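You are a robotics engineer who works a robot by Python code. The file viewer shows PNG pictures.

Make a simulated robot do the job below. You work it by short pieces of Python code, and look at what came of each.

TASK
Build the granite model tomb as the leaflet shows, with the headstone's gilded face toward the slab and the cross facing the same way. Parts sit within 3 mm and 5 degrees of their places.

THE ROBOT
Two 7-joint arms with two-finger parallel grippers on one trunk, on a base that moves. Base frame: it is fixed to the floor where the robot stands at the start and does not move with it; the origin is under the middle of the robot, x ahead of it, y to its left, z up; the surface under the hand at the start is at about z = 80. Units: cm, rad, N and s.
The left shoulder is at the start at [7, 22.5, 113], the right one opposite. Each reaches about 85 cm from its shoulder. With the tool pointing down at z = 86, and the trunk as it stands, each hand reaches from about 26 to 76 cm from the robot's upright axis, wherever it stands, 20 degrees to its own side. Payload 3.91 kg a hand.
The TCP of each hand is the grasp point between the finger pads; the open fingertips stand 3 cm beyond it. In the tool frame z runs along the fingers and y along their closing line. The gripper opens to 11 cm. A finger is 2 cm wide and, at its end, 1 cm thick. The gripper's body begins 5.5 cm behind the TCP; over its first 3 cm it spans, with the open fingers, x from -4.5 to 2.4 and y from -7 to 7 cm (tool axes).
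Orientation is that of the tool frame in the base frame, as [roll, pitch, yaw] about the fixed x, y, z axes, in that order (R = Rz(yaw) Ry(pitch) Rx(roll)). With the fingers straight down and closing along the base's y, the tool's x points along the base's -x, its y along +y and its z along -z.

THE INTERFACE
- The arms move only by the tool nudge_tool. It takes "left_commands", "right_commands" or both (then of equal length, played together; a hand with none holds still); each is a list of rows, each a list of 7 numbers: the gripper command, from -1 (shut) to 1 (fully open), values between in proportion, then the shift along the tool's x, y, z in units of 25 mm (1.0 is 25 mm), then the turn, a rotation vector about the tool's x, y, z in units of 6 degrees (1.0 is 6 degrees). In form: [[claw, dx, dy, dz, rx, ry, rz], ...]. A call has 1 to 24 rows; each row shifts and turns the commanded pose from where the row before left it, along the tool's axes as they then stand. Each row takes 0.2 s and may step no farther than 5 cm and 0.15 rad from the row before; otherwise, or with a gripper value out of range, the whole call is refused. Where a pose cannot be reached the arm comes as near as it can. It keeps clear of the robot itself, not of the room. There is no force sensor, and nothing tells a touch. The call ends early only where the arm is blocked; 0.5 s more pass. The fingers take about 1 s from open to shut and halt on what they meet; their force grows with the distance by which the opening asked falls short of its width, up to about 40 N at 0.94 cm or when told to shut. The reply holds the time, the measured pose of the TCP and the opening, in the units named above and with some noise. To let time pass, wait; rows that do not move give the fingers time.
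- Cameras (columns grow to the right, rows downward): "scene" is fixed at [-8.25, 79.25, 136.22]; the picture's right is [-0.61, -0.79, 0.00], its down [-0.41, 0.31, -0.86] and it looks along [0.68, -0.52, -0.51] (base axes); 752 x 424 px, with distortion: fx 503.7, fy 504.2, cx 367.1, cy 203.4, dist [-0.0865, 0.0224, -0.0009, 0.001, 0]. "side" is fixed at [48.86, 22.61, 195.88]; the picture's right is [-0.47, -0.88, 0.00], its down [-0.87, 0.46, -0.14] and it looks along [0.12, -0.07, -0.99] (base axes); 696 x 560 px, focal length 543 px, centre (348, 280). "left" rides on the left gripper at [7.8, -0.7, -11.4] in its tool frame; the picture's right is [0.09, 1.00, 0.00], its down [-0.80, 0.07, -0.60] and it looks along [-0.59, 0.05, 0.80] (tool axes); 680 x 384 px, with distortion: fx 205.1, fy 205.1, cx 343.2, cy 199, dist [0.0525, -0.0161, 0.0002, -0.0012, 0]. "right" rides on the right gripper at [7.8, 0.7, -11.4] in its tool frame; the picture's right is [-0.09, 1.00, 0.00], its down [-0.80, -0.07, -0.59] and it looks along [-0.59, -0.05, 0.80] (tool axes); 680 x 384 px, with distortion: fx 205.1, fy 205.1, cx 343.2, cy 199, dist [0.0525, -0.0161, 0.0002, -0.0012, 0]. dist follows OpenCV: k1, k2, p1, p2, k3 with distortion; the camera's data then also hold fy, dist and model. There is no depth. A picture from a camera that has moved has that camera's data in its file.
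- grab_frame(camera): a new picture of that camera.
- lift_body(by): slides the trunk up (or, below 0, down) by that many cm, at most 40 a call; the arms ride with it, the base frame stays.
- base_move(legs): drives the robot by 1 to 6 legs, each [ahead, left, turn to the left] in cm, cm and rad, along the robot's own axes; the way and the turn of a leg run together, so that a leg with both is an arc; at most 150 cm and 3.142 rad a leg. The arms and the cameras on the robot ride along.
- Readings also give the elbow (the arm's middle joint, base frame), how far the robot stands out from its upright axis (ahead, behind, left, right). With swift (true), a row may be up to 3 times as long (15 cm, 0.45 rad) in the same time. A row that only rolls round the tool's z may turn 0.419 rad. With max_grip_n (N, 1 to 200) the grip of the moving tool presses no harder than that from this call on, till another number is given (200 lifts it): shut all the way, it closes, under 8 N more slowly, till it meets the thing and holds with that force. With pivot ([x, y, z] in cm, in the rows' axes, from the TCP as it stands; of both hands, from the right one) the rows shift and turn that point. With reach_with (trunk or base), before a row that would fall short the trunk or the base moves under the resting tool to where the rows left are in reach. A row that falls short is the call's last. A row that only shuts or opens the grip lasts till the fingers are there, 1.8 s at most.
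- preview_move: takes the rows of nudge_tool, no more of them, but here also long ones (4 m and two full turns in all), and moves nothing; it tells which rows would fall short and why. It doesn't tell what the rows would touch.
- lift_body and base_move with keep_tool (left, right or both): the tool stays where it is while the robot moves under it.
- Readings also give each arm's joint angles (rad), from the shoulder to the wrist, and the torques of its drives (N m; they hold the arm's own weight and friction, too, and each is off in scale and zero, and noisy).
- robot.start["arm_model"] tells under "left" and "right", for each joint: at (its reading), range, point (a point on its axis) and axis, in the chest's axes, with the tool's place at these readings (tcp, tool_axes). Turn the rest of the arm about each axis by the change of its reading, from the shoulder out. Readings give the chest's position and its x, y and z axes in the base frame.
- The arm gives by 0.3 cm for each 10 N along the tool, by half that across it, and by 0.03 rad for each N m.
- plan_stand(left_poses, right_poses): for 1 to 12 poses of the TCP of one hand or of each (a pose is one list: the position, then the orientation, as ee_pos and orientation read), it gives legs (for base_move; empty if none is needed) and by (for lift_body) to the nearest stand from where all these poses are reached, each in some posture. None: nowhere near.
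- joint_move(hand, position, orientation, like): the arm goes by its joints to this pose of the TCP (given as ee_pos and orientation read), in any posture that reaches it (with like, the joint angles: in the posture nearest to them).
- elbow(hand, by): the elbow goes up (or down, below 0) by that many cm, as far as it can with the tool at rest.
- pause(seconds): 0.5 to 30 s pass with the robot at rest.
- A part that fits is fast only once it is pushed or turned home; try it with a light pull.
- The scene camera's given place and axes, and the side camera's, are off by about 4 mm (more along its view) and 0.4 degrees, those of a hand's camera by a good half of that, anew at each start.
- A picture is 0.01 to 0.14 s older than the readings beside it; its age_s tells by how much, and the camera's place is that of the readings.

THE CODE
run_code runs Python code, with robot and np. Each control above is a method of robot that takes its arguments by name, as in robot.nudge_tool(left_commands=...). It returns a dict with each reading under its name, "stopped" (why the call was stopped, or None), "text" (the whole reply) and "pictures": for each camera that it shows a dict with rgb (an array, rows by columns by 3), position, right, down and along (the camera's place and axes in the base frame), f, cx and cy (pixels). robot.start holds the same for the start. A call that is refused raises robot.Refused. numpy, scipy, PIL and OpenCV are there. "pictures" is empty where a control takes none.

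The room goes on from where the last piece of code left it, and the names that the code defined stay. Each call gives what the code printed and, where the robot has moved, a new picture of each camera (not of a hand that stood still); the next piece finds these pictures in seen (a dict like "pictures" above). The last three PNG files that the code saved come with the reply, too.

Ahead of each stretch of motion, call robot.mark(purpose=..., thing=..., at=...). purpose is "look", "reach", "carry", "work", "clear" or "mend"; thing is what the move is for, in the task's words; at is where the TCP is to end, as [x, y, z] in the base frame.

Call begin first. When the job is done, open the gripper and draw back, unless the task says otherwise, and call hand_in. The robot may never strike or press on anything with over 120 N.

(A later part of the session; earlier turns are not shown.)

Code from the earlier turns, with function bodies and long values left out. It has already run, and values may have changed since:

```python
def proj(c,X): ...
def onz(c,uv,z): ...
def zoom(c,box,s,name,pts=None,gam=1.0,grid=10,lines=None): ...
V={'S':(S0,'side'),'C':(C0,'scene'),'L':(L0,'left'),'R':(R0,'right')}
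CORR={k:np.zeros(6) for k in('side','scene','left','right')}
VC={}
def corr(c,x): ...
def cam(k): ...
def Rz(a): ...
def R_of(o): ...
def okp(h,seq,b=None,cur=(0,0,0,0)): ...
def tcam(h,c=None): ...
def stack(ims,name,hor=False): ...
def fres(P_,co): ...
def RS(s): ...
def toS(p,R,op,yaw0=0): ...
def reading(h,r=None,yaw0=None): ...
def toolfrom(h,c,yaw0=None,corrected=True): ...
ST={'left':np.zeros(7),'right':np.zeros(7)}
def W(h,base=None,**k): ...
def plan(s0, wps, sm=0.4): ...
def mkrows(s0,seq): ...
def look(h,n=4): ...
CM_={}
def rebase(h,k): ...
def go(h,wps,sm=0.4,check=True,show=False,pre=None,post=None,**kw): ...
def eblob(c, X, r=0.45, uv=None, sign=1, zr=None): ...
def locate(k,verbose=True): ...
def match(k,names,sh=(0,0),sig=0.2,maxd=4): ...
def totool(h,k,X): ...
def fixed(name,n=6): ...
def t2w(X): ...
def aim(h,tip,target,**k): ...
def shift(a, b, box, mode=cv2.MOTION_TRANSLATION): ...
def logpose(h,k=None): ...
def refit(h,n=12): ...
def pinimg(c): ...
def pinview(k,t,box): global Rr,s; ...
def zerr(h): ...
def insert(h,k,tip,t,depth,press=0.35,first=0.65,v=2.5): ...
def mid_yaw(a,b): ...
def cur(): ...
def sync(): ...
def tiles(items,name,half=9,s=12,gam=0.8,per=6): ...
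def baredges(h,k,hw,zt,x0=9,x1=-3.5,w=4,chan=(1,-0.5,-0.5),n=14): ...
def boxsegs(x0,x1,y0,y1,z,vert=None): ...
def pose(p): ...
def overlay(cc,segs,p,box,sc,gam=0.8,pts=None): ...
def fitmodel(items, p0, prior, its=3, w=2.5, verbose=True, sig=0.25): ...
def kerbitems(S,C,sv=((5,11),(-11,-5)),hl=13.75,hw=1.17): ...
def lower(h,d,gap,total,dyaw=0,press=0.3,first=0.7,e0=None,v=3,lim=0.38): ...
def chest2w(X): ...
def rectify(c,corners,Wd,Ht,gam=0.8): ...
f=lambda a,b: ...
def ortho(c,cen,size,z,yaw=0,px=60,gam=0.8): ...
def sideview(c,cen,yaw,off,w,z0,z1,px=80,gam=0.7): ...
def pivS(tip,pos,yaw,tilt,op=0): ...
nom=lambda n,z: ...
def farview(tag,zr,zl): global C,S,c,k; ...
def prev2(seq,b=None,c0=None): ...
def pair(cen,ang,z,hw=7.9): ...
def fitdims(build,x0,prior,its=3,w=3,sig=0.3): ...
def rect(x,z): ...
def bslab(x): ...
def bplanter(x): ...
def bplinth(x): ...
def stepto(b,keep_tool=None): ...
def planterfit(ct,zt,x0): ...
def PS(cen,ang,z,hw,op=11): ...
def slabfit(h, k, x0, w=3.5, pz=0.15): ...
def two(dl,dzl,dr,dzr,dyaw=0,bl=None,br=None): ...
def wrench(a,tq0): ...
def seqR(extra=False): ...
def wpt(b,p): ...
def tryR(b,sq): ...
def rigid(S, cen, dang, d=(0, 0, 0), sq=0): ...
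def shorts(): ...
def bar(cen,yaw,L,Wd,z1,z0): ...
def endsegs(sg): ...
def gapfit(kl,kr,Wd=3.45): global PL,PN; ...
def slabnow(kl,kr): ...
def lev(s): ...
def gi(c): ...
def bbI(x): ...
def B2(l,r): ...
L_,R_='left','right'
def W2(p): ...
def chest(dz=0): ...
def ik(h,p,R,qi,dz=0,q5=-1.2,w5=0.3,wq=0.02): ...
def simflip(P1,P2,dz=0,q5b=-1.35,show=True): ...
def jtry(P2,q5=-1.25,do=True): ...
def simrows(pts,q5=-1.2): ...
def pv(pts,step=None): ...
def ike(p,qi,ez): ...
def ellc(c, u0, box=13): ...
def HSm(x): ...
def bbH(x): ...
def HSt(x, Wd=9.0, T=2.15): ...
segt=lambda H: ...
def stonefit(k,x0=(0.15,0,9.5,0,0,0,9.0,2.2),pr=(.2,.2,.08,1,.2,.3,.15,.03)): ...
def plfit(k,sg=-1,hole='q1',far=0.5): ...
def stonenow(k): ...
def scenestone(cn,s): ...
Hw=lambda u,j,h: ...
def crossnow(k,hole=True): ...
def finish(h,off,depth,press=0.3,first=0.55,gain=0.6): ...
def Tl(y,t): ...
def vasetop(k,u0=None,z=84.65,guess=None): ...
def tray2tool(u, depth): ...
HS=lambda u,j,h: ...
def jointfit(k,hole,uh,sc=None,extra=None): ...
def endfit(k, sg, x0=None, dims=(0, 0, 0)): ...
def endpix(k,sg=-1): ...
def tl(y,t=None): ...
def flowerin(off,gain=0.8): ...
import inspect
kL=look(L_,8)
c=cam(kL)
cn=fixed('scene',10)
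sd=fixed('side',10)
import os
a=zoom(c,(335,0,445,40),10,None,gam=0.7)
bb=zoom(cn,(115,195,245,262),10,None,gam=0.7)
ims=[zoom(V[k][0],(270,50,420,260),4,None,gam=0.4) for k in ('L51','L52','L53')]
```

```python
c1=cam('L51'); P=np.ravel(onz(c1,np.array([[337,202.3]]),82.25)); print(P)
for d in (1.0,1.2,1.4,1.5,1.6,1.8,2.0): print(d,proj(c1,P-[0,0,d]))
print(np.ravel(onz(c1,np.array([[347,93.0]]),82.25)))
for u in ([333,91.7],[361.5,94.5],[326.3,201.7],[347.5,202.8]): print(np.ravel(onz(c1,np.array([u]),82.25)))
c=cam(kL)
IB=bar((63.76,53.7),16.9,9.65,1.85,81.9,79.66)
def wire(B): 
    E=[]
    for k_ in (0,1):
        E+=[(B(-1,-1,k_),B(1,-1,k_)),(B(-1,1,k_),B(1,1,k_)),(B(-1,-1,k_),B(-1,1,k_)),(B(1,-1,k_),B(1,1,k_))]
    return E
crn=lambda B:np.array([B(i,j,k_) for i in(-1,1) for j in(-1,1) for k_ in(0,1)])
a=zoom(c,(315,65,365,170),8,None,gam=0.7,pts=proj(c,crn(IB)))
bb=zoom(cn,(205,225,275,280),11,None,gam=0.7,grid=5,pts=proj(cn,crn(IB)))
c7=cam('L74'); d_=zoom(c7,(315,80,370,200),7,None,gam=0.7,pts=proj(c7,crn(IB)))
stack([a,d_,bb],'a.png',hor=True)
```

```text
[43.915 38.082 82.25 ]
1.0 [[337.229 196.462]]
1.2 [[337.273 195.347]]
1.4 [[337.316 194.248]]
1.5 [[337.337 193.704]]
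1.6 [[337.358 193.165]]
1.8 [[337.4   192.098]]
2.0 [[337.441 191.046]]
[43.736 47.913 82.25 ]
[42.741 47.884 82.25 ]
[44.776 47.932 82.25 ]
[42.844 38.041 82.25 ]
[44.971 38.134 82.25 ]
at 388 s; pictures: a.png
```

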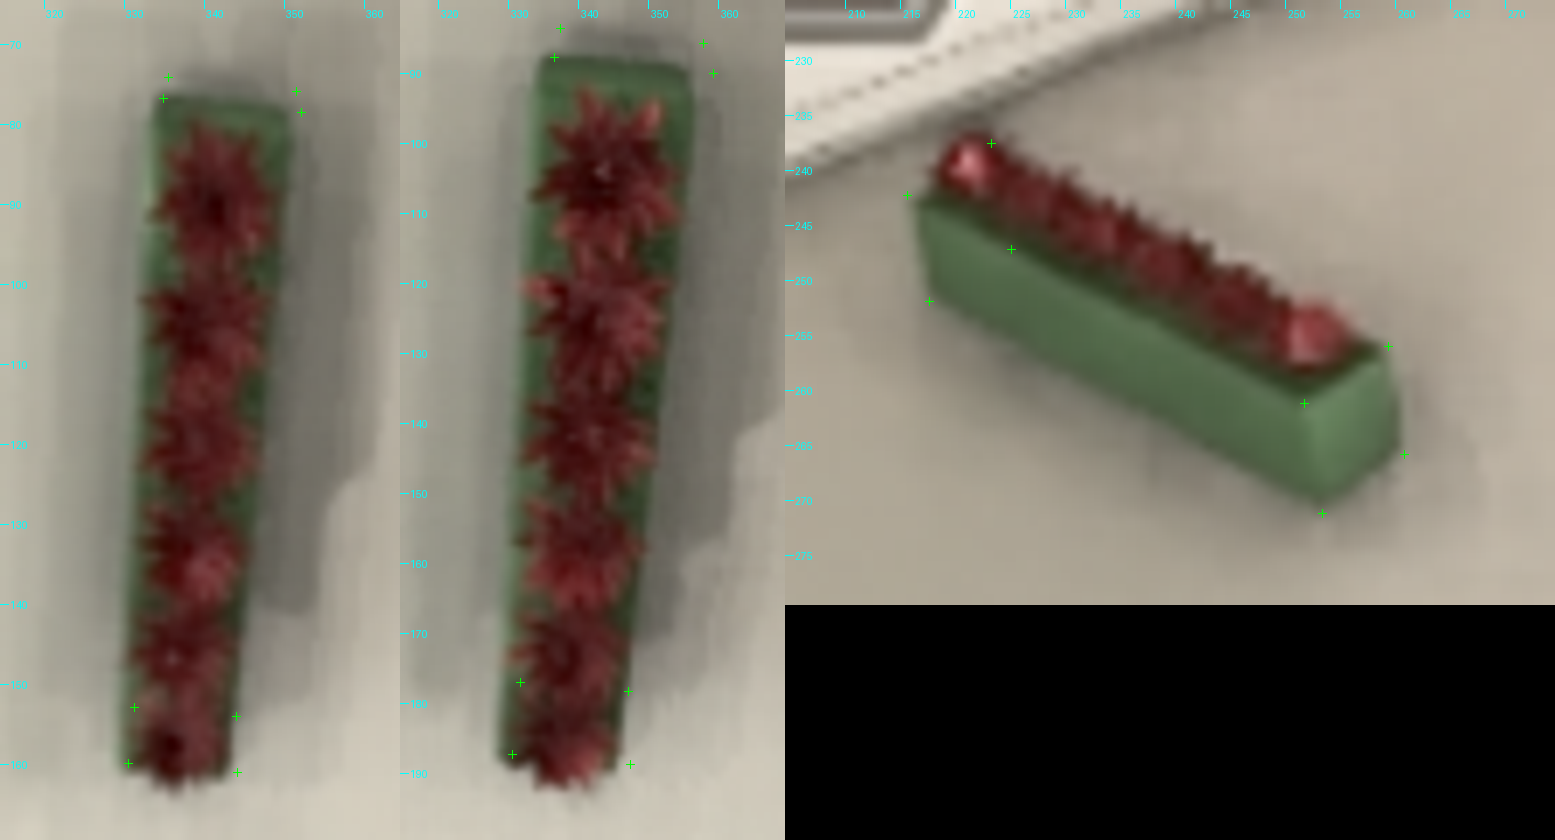

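```python
IC=np.array([63.55,53.75])
robot.mark(purpose='reach',thing='flower insert of the planter',at=[63.55,53.75,84.35])
w1=W(L_,p=(IC[0],IC[1],87.5),yaw=-163.1,tilt=(0,0),op=3.4)
w2=W(L_,w1,z=84.35,op=3.2)
r=go(L_,[(w1,12),(w2,5)],sm=0.3)
kL=look(L_,8); c=cam(kL); cn=fixed('scene',8)
s=toolfrom(L_,c); print(kL,s.round(2),reading(L_).round(2))
IB=bar(IC,16.9,9.55,1.85,81.9,79.66)
Rr=RS(s); tips=np.array([t2w([i,j*s[6]/2+j*o,3]) for i in(-1,1) for j in(-1,1) for o in (0,1)])
a=zoom(c,(300,90,390,230),6,None,gam=0.7,pts=proj(c,crn(IB)))
bb=zoom(cn,(205,215,275,280),13,None,gam=0.7,grid=5,pts=proj(cn,tips))
stack([a,bb],'a.png',hor=True)
```

```text
left rows 9 t 391.7 cmd [  63.55   53.75   84.35 -163.1     0.      0.      3.2 ] read-cmd [-0.09  0.04  0.04  0.06  0.13  0.28  0.  ] q [ 1.45  0.42 -2.12  1.01 -1.    0.2  -0.92] tq [18.97, 0.41, 5.85, -1.33, 0.04, 0.02, 0.01]
L145 [  63.49   53.82   84.36 -162.9     0.13    0.14    3.2 ] [  63.46   53.79   84.39 -163.04    0.13    0.28    3.2 ]
at 392 s; pictures: scene, left, side, a.png
```

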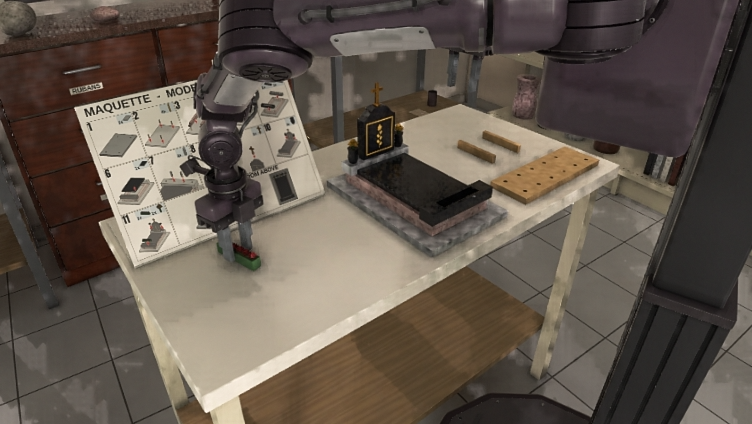

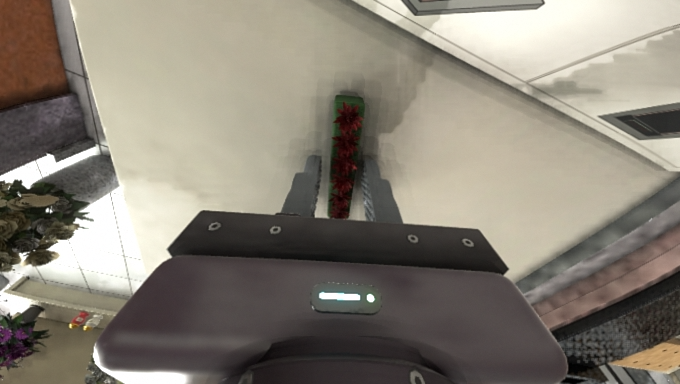

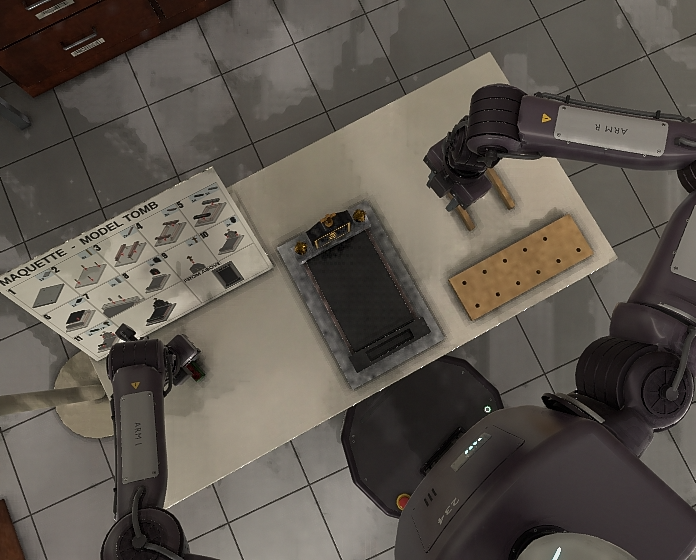

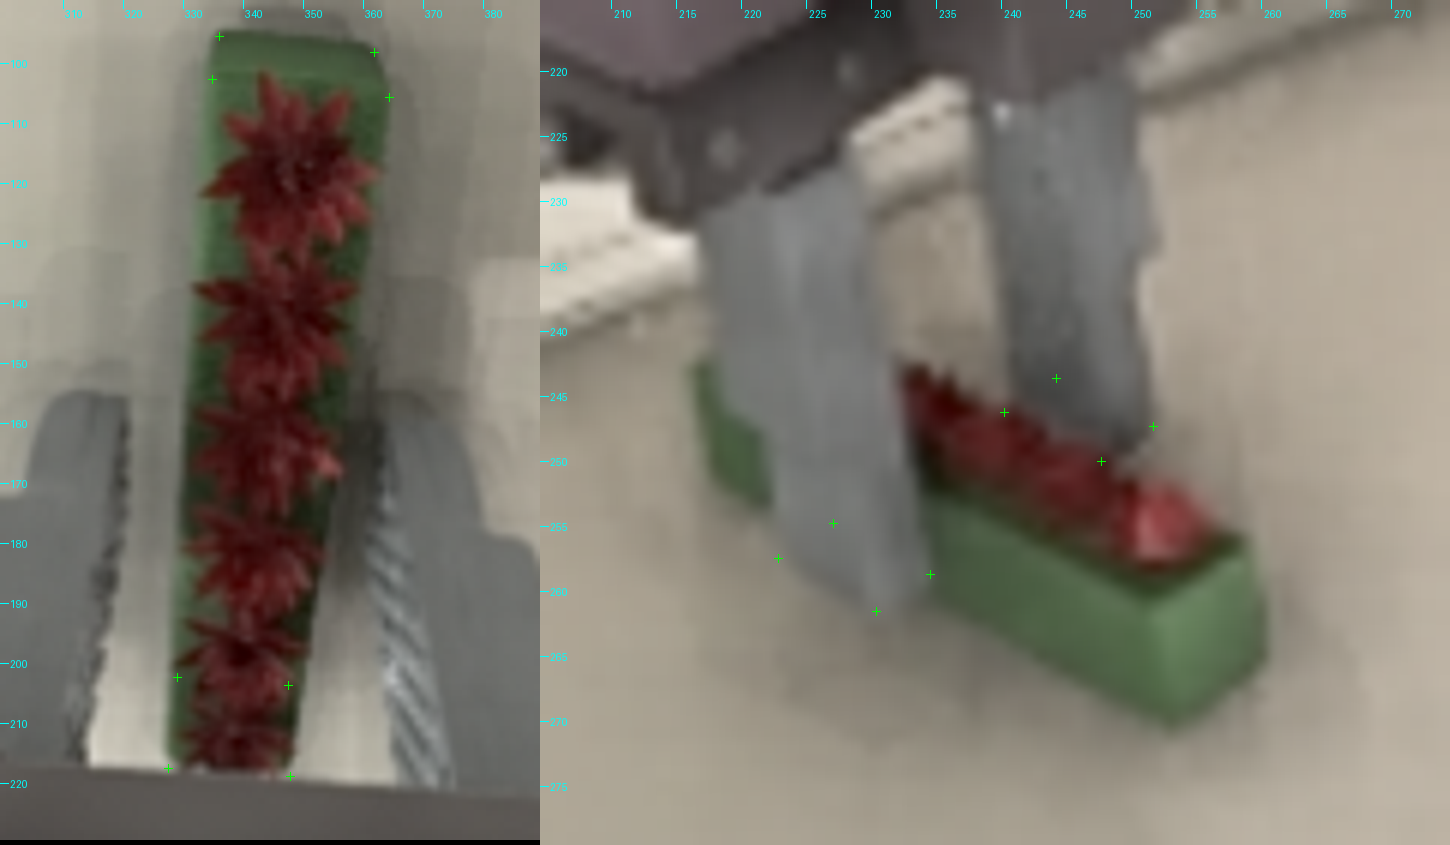

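```python
r=go(L_,[],post=0,max_grip_n=20)
print(r['left_opening'])
kG=look(L_,8); c=cam(kG); cn=fixed('scene',8)
s=toolfrom(L_,c); print(kG,s.round(2),reading(L_).round(2))
Rr=RS(s); tips=np.array([t2w([i,j*s[6]/2+j*o,3]) for i in(-1,1) for j in(-1,1) for o in (0,1)])
a=zoom(c,(300,90,390,230),6,None,gam=0.7,pts=proj(c,crn(IB)))
bb=zoom(cn,(205,215,275,280),13,None,gam=0.7,grid=5,pts=proj(cn,tips))
stack([a,bb],'a.png',hor=True)
```

```text
left rows 1 t 392.9 cmd [  63.55   53.75   84.35 -163.1     0.      0.      0.  ] read-cmd [-0.11  0.03  0.03 -0.06  0.03  0.01  1.94] q [ 1.45  0.42 -2.12  1.02 -0.99  0.2  -0.92] tq [18.63, -0.15, 5.96, -1.85, -0.13, 0.11, -0.04]
1.94
L146 [  63.45   53.76   84.47 -163.04   -0.09   -0.01    1.94] [  63.44   53.78   84.38 -163.16    0.03    0.01    1.94]
at 393 s; pictures: scene, left, side, a.png
```

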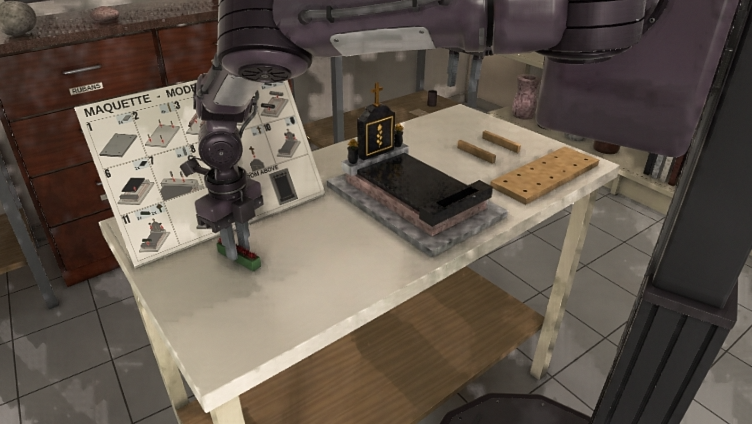

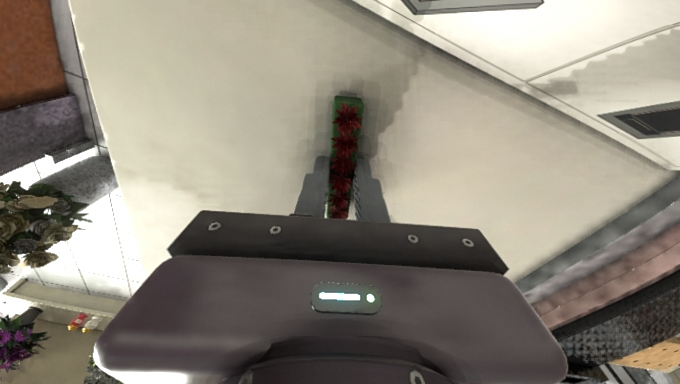

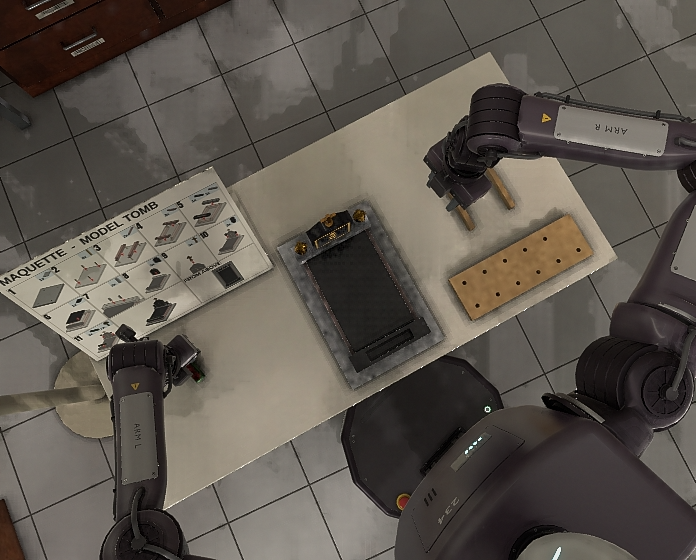

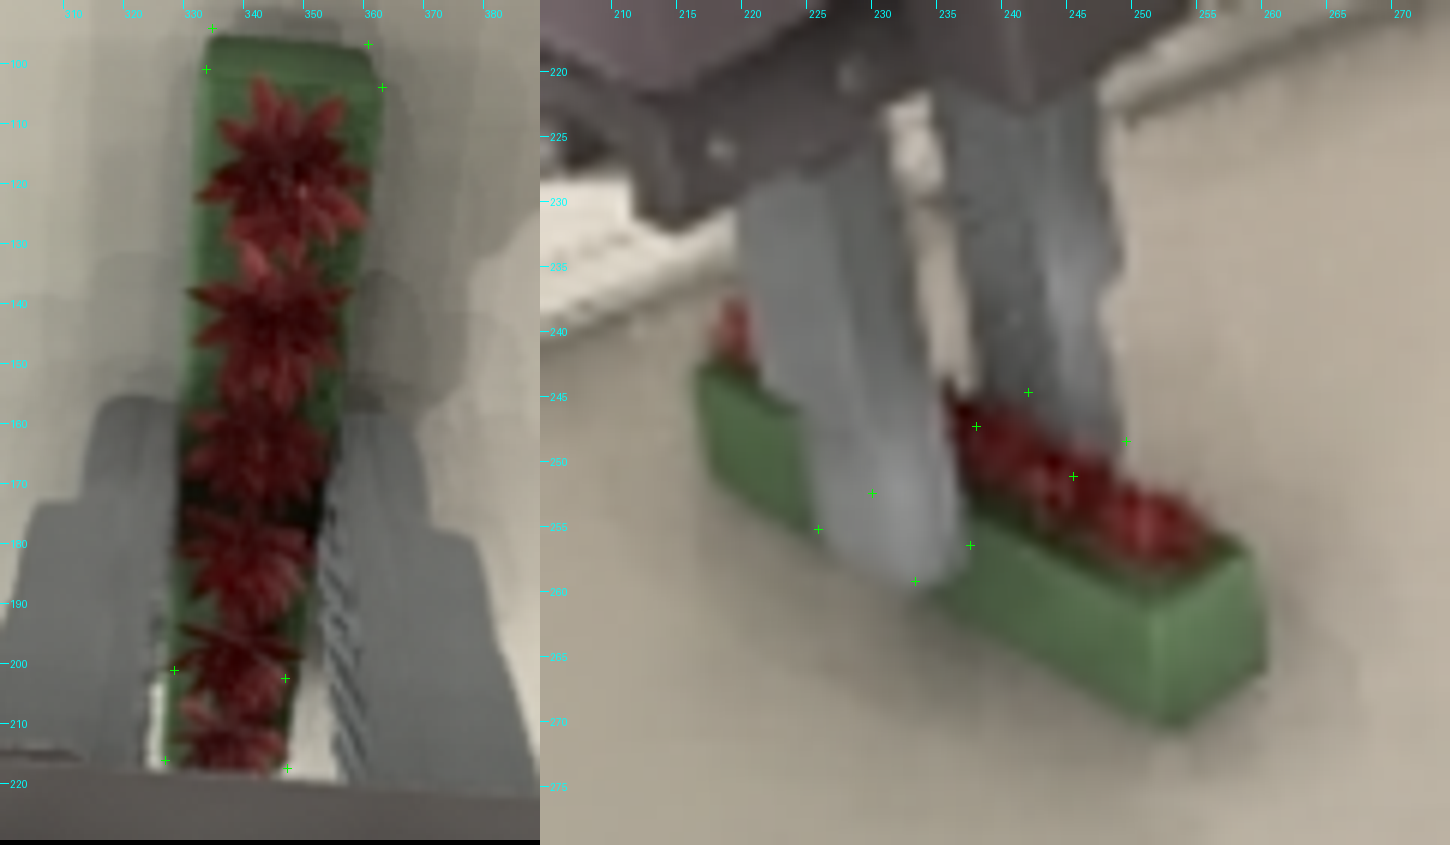

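```python
ct=tcam(L_,V[kG][0])
ZB=84.40-79.66
def ibox(x):  # tool frame: centre x,y, yaw, W, L
    a=Rz(x[2])@[1,0,0]; b_=Rz(x[2])@[0,1,0]
    return lambda i,j,k_:np.array([x[0],x[1],0])+a*i*x[4]/2+b_*j*x[3]/2+[0,0,ZB-2.25*k_]
def bi(x):
    B=ibox(x); g=dict(n=8,minG=2)
    return [(ct,B(1,-0.7,0),B(1,0.7,0),g),(ct,B(0.95,-1,1),B(0.25,-1,1),g),(ct,B(0.95,1,1),B(0.25,1,1),g),(ct,B(-0.6,-1,1),B(-0.95,-1,1),g),(ct,B(-0.6,1,1),B(-0.95,1,1),g)]
xi=fitdims(bi,[0,0,0,1.9,9.6],[.5,.3,2,.2,.001],w=2.5)
B=ibox(xi)
zoom(ct,(300,90,390,230),6,'a.png',gam=0.7,pts=proj(ct,crn(B)))
RC=np.array([47.02,14.53,86.67]); IT=np.array([xi[0],xi[1],ZB])
w0=W(L_,d=(0,0,2.5)); w1=W(L_,p=(61.5,49.5,91.5),yaw=-155); w2=W(L_,p=(52.5,30,95.3),yaw=-112)
w3=aim(L_,IT,RC+[0.2,1.0,3.2],yaw=-90); w4=aim(L_,IT,RC+[0,0,1.5],yaw=-89.2)
seq=plan(ST[L_],[(w0,7),(w1,14),(w2,18),(w3,14),(w4,5)],0.4); print(len(seq),w4)
rows=mkrows(ST[L_],seq)
print(robot.preview_move(left_commands=rows[:24])['text'])
print(okp(L_,[(w2[:3],w2[3]),(w4[:3],w4[3]),(w4[:3]-[0,0,3.5],w4[3]),(w4[:3]+[0,3,8],w4[3])]) if True else '')
```

```text
fit [0.058 0.015 0.392 1.86  9.6  ] sd [0.01 0.01 0.13 0.02 0.  ]
   ['8:0.0', '8:-0.1', '8:-0.0', '8:0.1', '8:-0.0']
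20 [ 47.006  14.472  92.91  -89.2     0.      0.      0.   ]
every row is in reach
(True, 'every row is in reach')
at 393 s; pictures: scene, side, a.png
```

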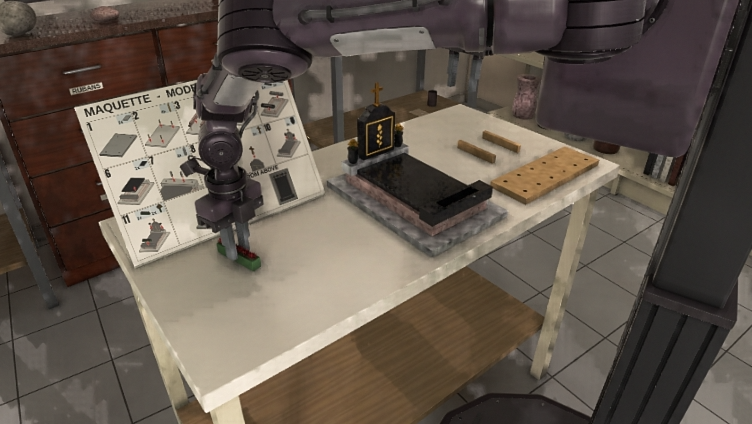

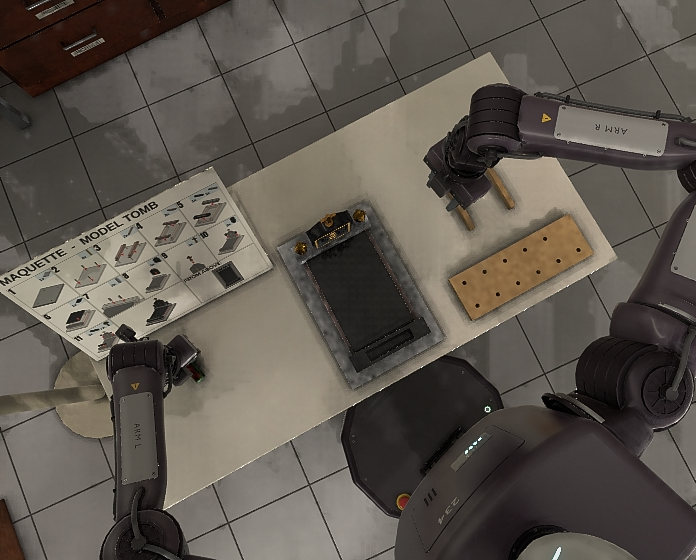

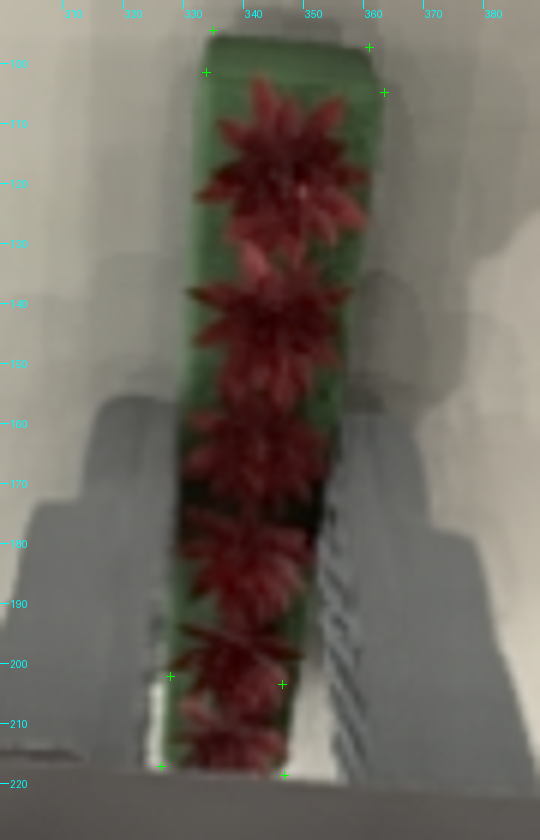

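```python
robot.mark(purpose='carry',thing='flower insert of the planter',at=[47.0,14.5,89.8])
r=go(L_,[(w0,7),(w1,14),(w2,18),(w3,14),(w4,5)],sm=0.4)
print(r['left_opening'])
k=look(L_,8); c=cam(k); cn=fixed('scene',8)
s=toolfrom(L_,c); Rr=RS(s); print(k,s.round(2))
RB=bar(RC,90.8,9.95,2.15,86.67,84.67); PN=bar(RC,90.8,17,3.5,86.67,84.08)
top=lambda B_,k_=1:np.array([B_(i,j,k_) for i in(-1,1) for j in(-1,1)])
a=zoom(c,(290,20,400,225),5,None,gam=0.5,pts=np.r_[proj(c,top(RB)),proj(c,top(PN)),proj(c,t2w(crn(B)))])
bb=zoom(cn,(410,155,500,235),11,None,gam=0.5,grid=5,pts=np.r_[proj(cn,top(RB)),proj(cn,t2w(top(B,0)))])
stack([a,bb],'a.png',hor=True)
```

```text
left rows 20 t 398.0 cmd [ 47.01  14.47  92.91 -89.2    0.     0.     0.  ] read-cmd [-0.02  0.02  0.07  0.19  0.05  0.15  1.94] q [ 1.54 -0.1  -1.9   1.76 -1.26 -0.1   1.55] tq [12.53, -0.15, 8.33, 0.89, -0.03, 0.12, -0.06]
1.94
L147 [ 47.17  14.53  92.88 -88.88   0.04   0.06   1.94]
at 398 s; pictures: scene, left, side, a.png
```

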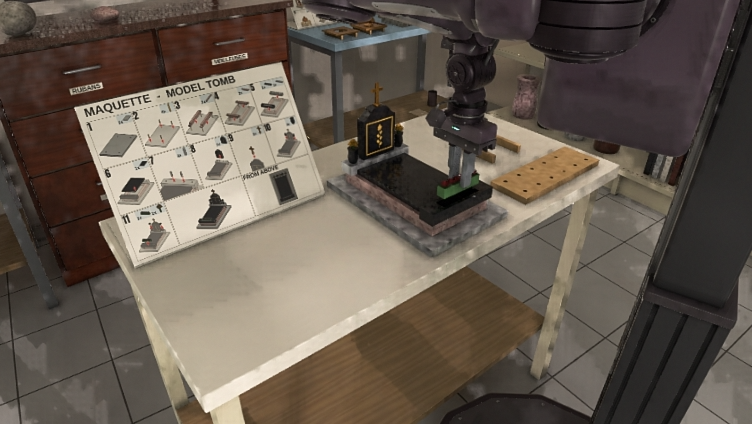

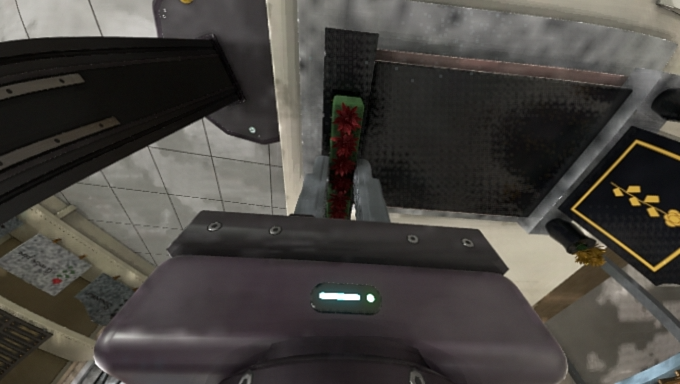

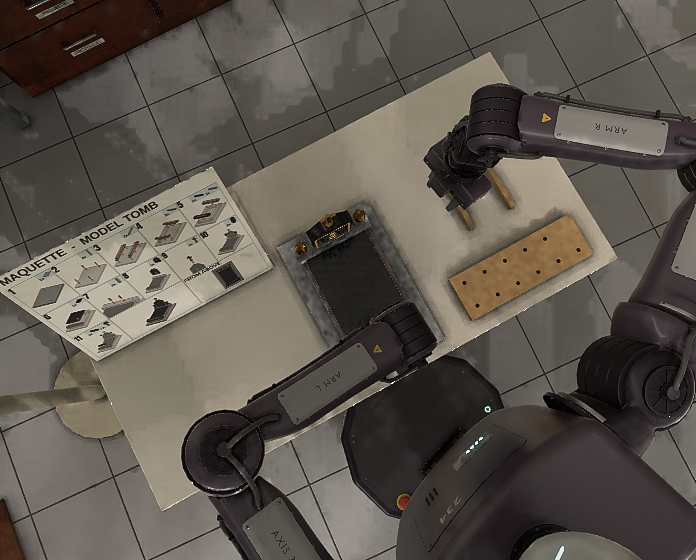

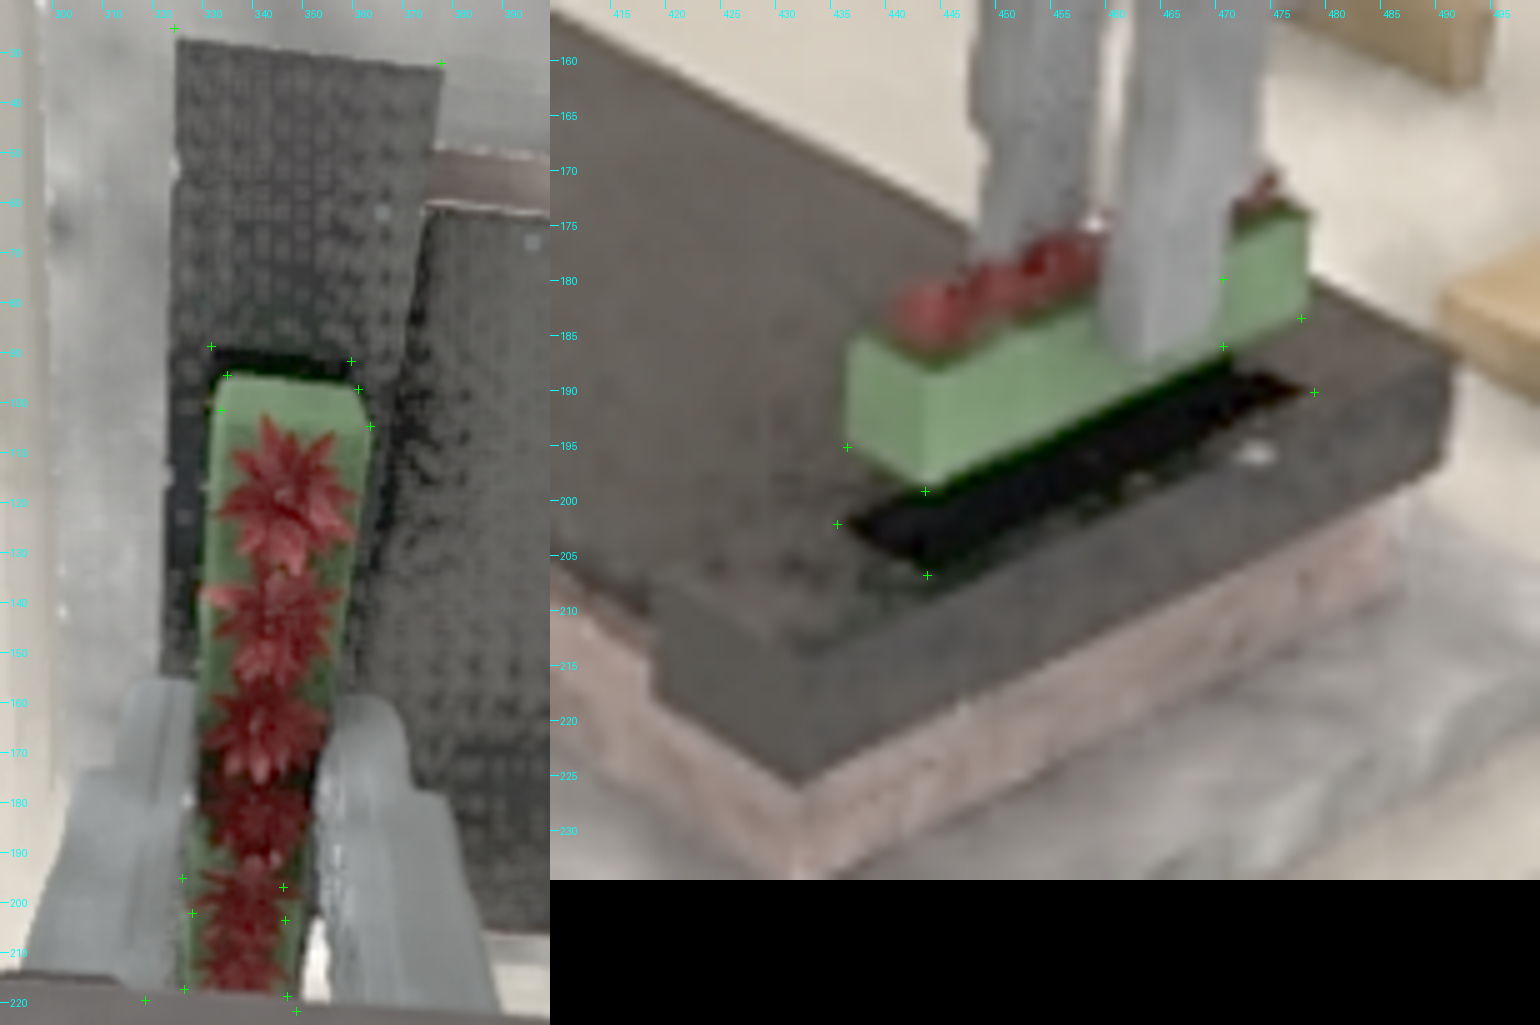

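```python
def planterfit(k,cn,rec=True):
    c0,t=V[k]
    def bb(x):
        c=corr(c0,CORR[t]+x[:6]); s=toolfrom(t,c); Rr=RS(s); T=lambda X:s[:3]+Rr@X
        PN=bar(RC,90.8,x[6],x[7],86.67,84.08); RB=bar(RC,90.8,x[8],x[9],86.67,84.67); g=dict(n=8,minG=2)
        cs=dict(cn); cs['cx']=cn['cx']+x[10]; cs['cy']=cn['cy']+x[11]
        it=[(c,PN(1,-.9,1),PN(1,.9,1),g),(c,PN(1,1,1),PN(.6,1,1),g),(c,PN(.6,1,1),PN(.05,1,1),g),(c,PN(1,-1,1),PN(.86,-1,1),dict(n=4,minG=2))]
        if rec: it+=[(c,RB(1,-.9,1),RB(1,.9,1),dict(n=6,minG=1.0,w=1.8))]
        it+=[(cs,T(B(.9,-1,0)),T(B(.2,-1,0)),g),(cs,T(B(-.2,-1,0)),T(B(-.9,-1,0)),g),(cs,T(B(1,-.9,0)),T(B(1,.9,0)),dict(n=4,minG=2)),
             (cs,T(B(1,1,0.1)),T(B(1,1,.9)),dict(n=4,minG=2)),(cs,T(B(-1,-1,0.1)),T(B(-1,-1,.9)),dict(n=4,minG=2))]
        if rec: it+=[(cs,RB(1,1,1),RB(-1,1,1),dict(n=12,minG=1.5)),(cs,RB(1,-1,1),RB(1,1,1),dict(n=4,minG=1.5)),(cs,RB(-1,-1,1),RB(-1,1,1),dict(n=3,minG=1.5,t0=.3))]
        it+=[(cs,PN(-1,-1,1),PN(-1,1,1),dict(n=4,minG=2,t0=.45)),(cs,PN(1,1,0),PN(-1,1,0),dict(n=10,minG=2)),(cs,PN(1,-1,0),PN(1,1,0),dict(n=4,minG=2))]
        return it
    x=fitdims(bb,np.r_[np.zeros(6),16.9,3.5,9.95,2.15,0,0],[.003]*3+[.15]*3+[.15,.1,.1,.08,.5,.5],w=3,its=4)
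    VC[k]=x[:6]; s=toolfrom(t,cam(k)); X=s[:3]+RS(s)@IT
    print(k,'tool',s.round(2),'off',(X-RC).round(2),'dyaw',round(s[3]-xi[2]+89.2,2))
    return x,X-RC,s,bb
x,off,s,bb_=planterfit(k,cn)
c=cam(k); its=bb_(x)
a=zoom(c,(290,20,400,225),5,None,gam=0.5,lines=[proj(cc,np.linspace(A,B2_,4)) for cc,A,B2_,kw in its if cc['avg'].shape==c['avg'].shape])
b_=zoom(cn,(410,155,500,235),11,None,gam=0.5,grid=5,lines=[proj(cc,np.linspace(A,B2_,4)) for cc,A,B2_,kw in its if cc['avg'].shape==cn['avg'].shape])
stack([a,b_],'a.png',hor=True)
```

```text
fit [-0.001 -0.001  0.    -0.036  0.05  -0.095 16.871  3.55   9.973  3.386 -0.366 -0.065] sd [0.   0.   0.   0.05 0.05 0.04 0.06 0.02 0.06 0.14 0.15 0.11]
   ['8:0.1', '8:0.1', '8:-0.0', '3:-0.1', '6:-0.0', '8:0.1', '8:-0.1', '4:0.1', '4:-0.2', '4:0.1', '10:0.3', '3:-0.1', '3:-0.5', '4:0.3', '10:-0.1', '4:0.0']
L147 tool [ 47.12  14.53  93.   -88.93  -0.01   0.1    1.94] off [0.1  0.06 1.59] dyaw -0.12
at 398 s; pictures: a.png
```

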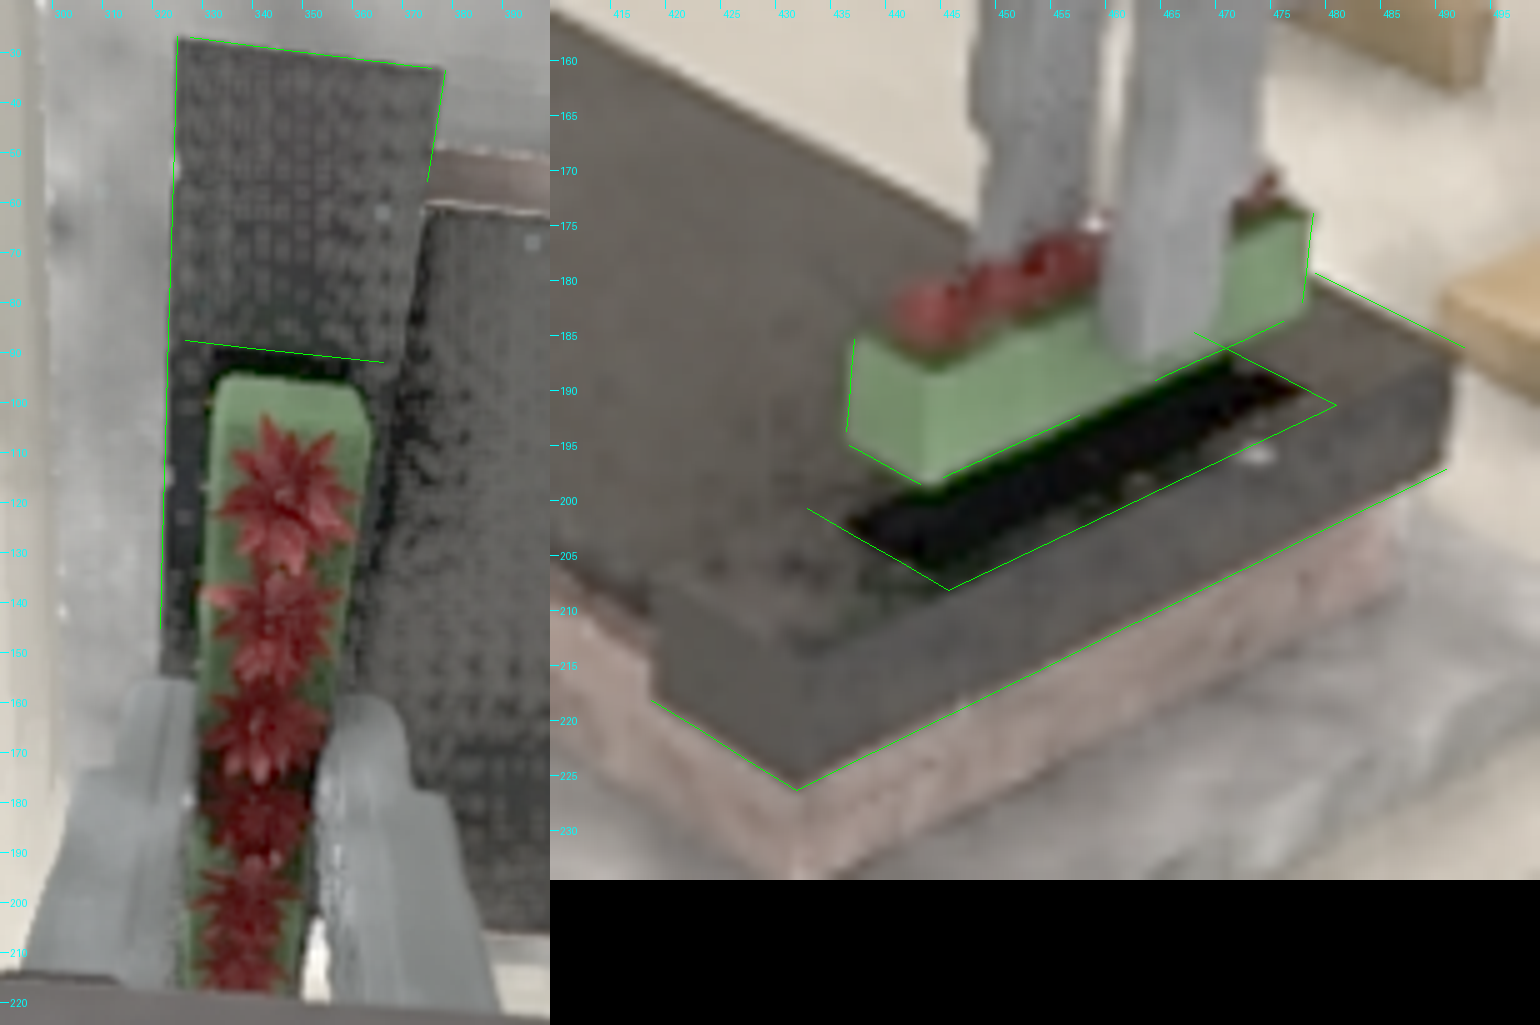

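```python
src=inspect.getsource(planterfit).replace("(cs,RB(1,1,1),RB(-1,1,1),dict(n=12,minG=1.5)),","").replace("[.15,.1,.1,.08,.5,.5]","[.15,.1,.1,.001,.5,.5]")
exec(src)
x,off,s,bb_=planterfit(k,cn)
r=go(L_,[(W(L_,d=(-off[0]*0.7,-off[1]*0.7,-(off[2]-0.4))),2)],sm=0.2)
k=look(L_,8); cn=fixed('scene',8)
x,off,s,bb_=planterfit(k,cn,rec=False)
c=cam(k); its=bb_(x); RB=bar(RC,90.8,9.97,2.15,86.67,84.67)
a=zoom(c,(290,20,400,225),5,None,gam=0.5,lines=[proj(cc,np.linspace(A,B2_,4)) for cc,A,B2_,kw in its if cc['avg'].shape==c['avg'].shape],pts=proj(c,top(RB)))
b_=zoom(cn,(410,155,500,235),11,None,gam=0.5,grid=5)
stack([a,b_],'a.png',hor=True)
```

```text
fit [-0.    -0.001  0.001 -0.043  0.055 -0.079 16.859  3.55   9.956  2.15  -0.462 -0.111] sd [0.   0.   0.   0.05 0.05 0.04 0.06 0.02 0.05 0.   0.14 0.1 ]
   ['8:0.1', '8:0.1', '8:-0.0', '3:-0.0', '6:-0.0', '8:0.1', '8:-0.1', '4:0.1', '4:-0.2', '4:0.2', '4:0.1', '3:-0.2', '4:0.3', '10:-0.1', '4:0.0']
L147 tool [ 47.11  14.52  92.98 -88.95   0.01   0.08   1.94] off [0.1  0.05 1.57] dyaw -0.14
left rows 4 t 399.0 cmd [ 46.94  14.43  91.74 -89.2    0.     0.     0.  ] read-cmd [0.23 0.13 0.21 0.19 0.05 0.15 1.94] q [ 1.52 -0.1  -1.92  1.75 -1.24 -0.12  1.53] tq [12.16, 0.09, 7.93, 1.46, 0.0, -0.07, 0.03]
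fit [-0.    -0.     0.001  0.119 -0.092 -0.108 16.779  3.573  9.95   2.15  -0.584 -0.065] sd [0.   0.   0.   0.05 0.05 0.05 0.07 0.02 0.1  0.   0.15 0.11]
   ['8:-0.0', '8:0.1', '8:-0.0', '4:-0.0', '8:0.2', '8:-0.6', '4:-0.0', '4:-0.0', '3:0.1', '4:0.1', '10:-0.1', '4:0.1']
L148 tool [ 47.1   14.54  91.9  -89.02  -0.07   0.02   1.94] off [0.09 0.06 0.49] dyaw -0.22
at 399 s; pictures: scene, left, side, a.png
```

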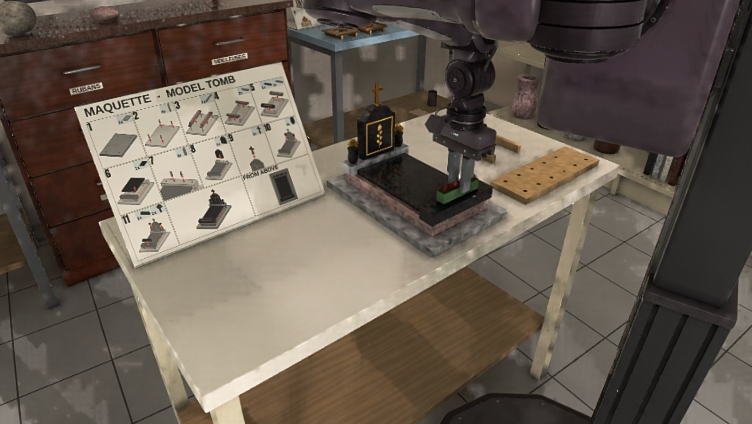

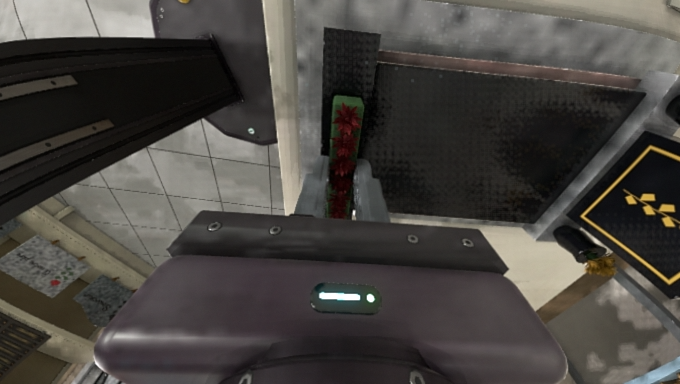

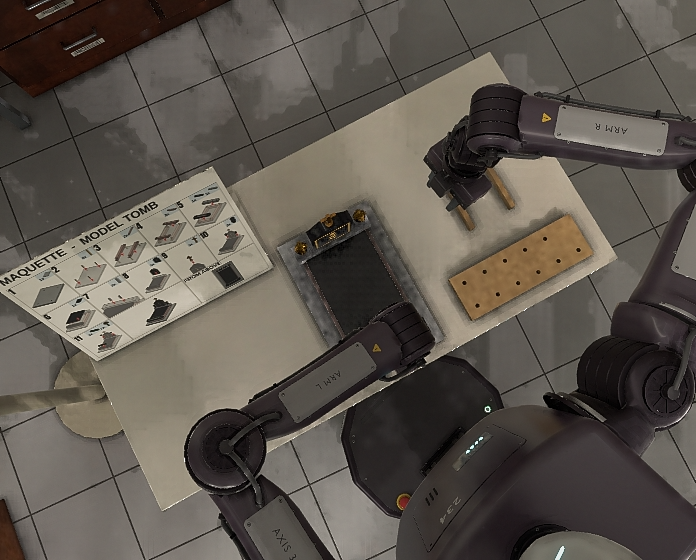

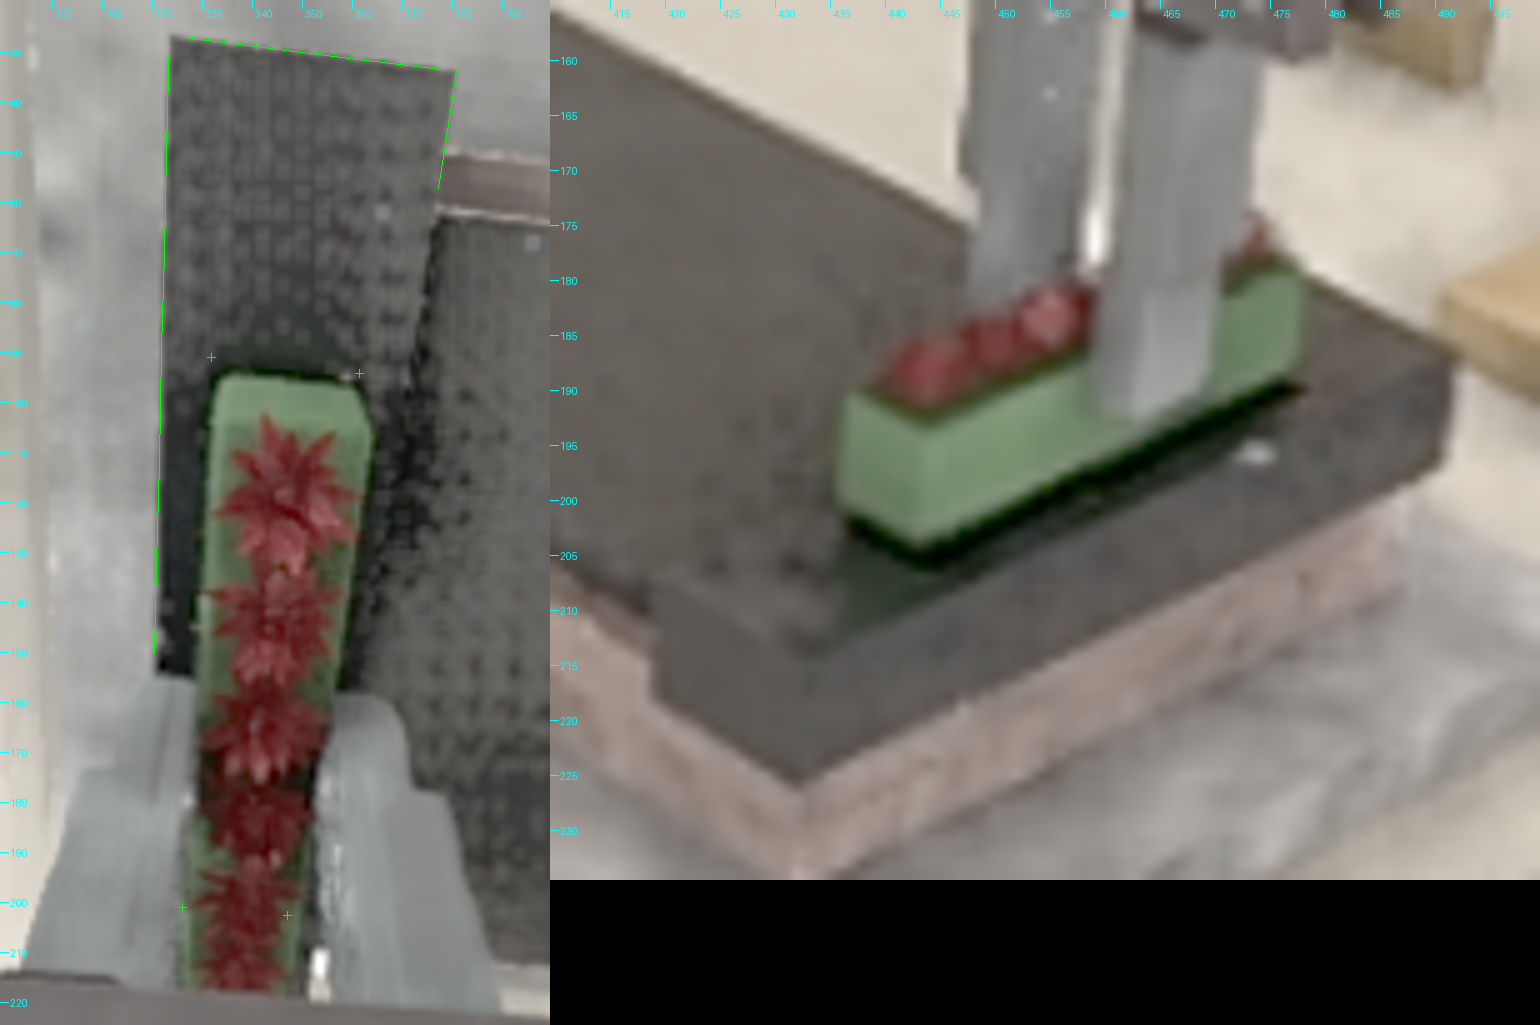

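```python
ims=[]
for kk in ('L147','L148'):
    cc=cam(kk); im=cc['avg']; d_=dict(cc); d_['avg']=np.clip(im*4,0,255)
    ims.append(zoom(d_,(318,80,378,115),13,None,gam=0.8,grid=5,pts=proj(cc,top(RB))))
    for u in (338,345,352): print(kk,u,np.round(im[85:99,u-1:u+2].mean((1,2))).astype(int))
d_=dict(cn); d_['avg']=np.clip(cn['avg']*3,0,255)
stack(ims,'a.png',hor=True)
zoom(d_,(428,178,488,215),22,'b.png',gam=0.8,grid=5)
```

```text
L147 338 [21 20 16 14  9  1  1  1  1 12 43 71 70 67]
L147 345 [19 18 13 12 10  5  1  1  0  1 21 63 70 67]
L147 352 [12 14 14 13 11  9  7  1  1  1  1 18 55 57]
L148 338 [20 20 16 14 11 11 10  9  5 11 40 68 67 65]
L148 345 [18 17 13 12 11 10  8  6  5  1 20 59 66 64]
L148 352 [12 14 14 14 12 11 10  9  6  2  1 17 53 55]
at 399 s; pictures: a.png, b.png
```

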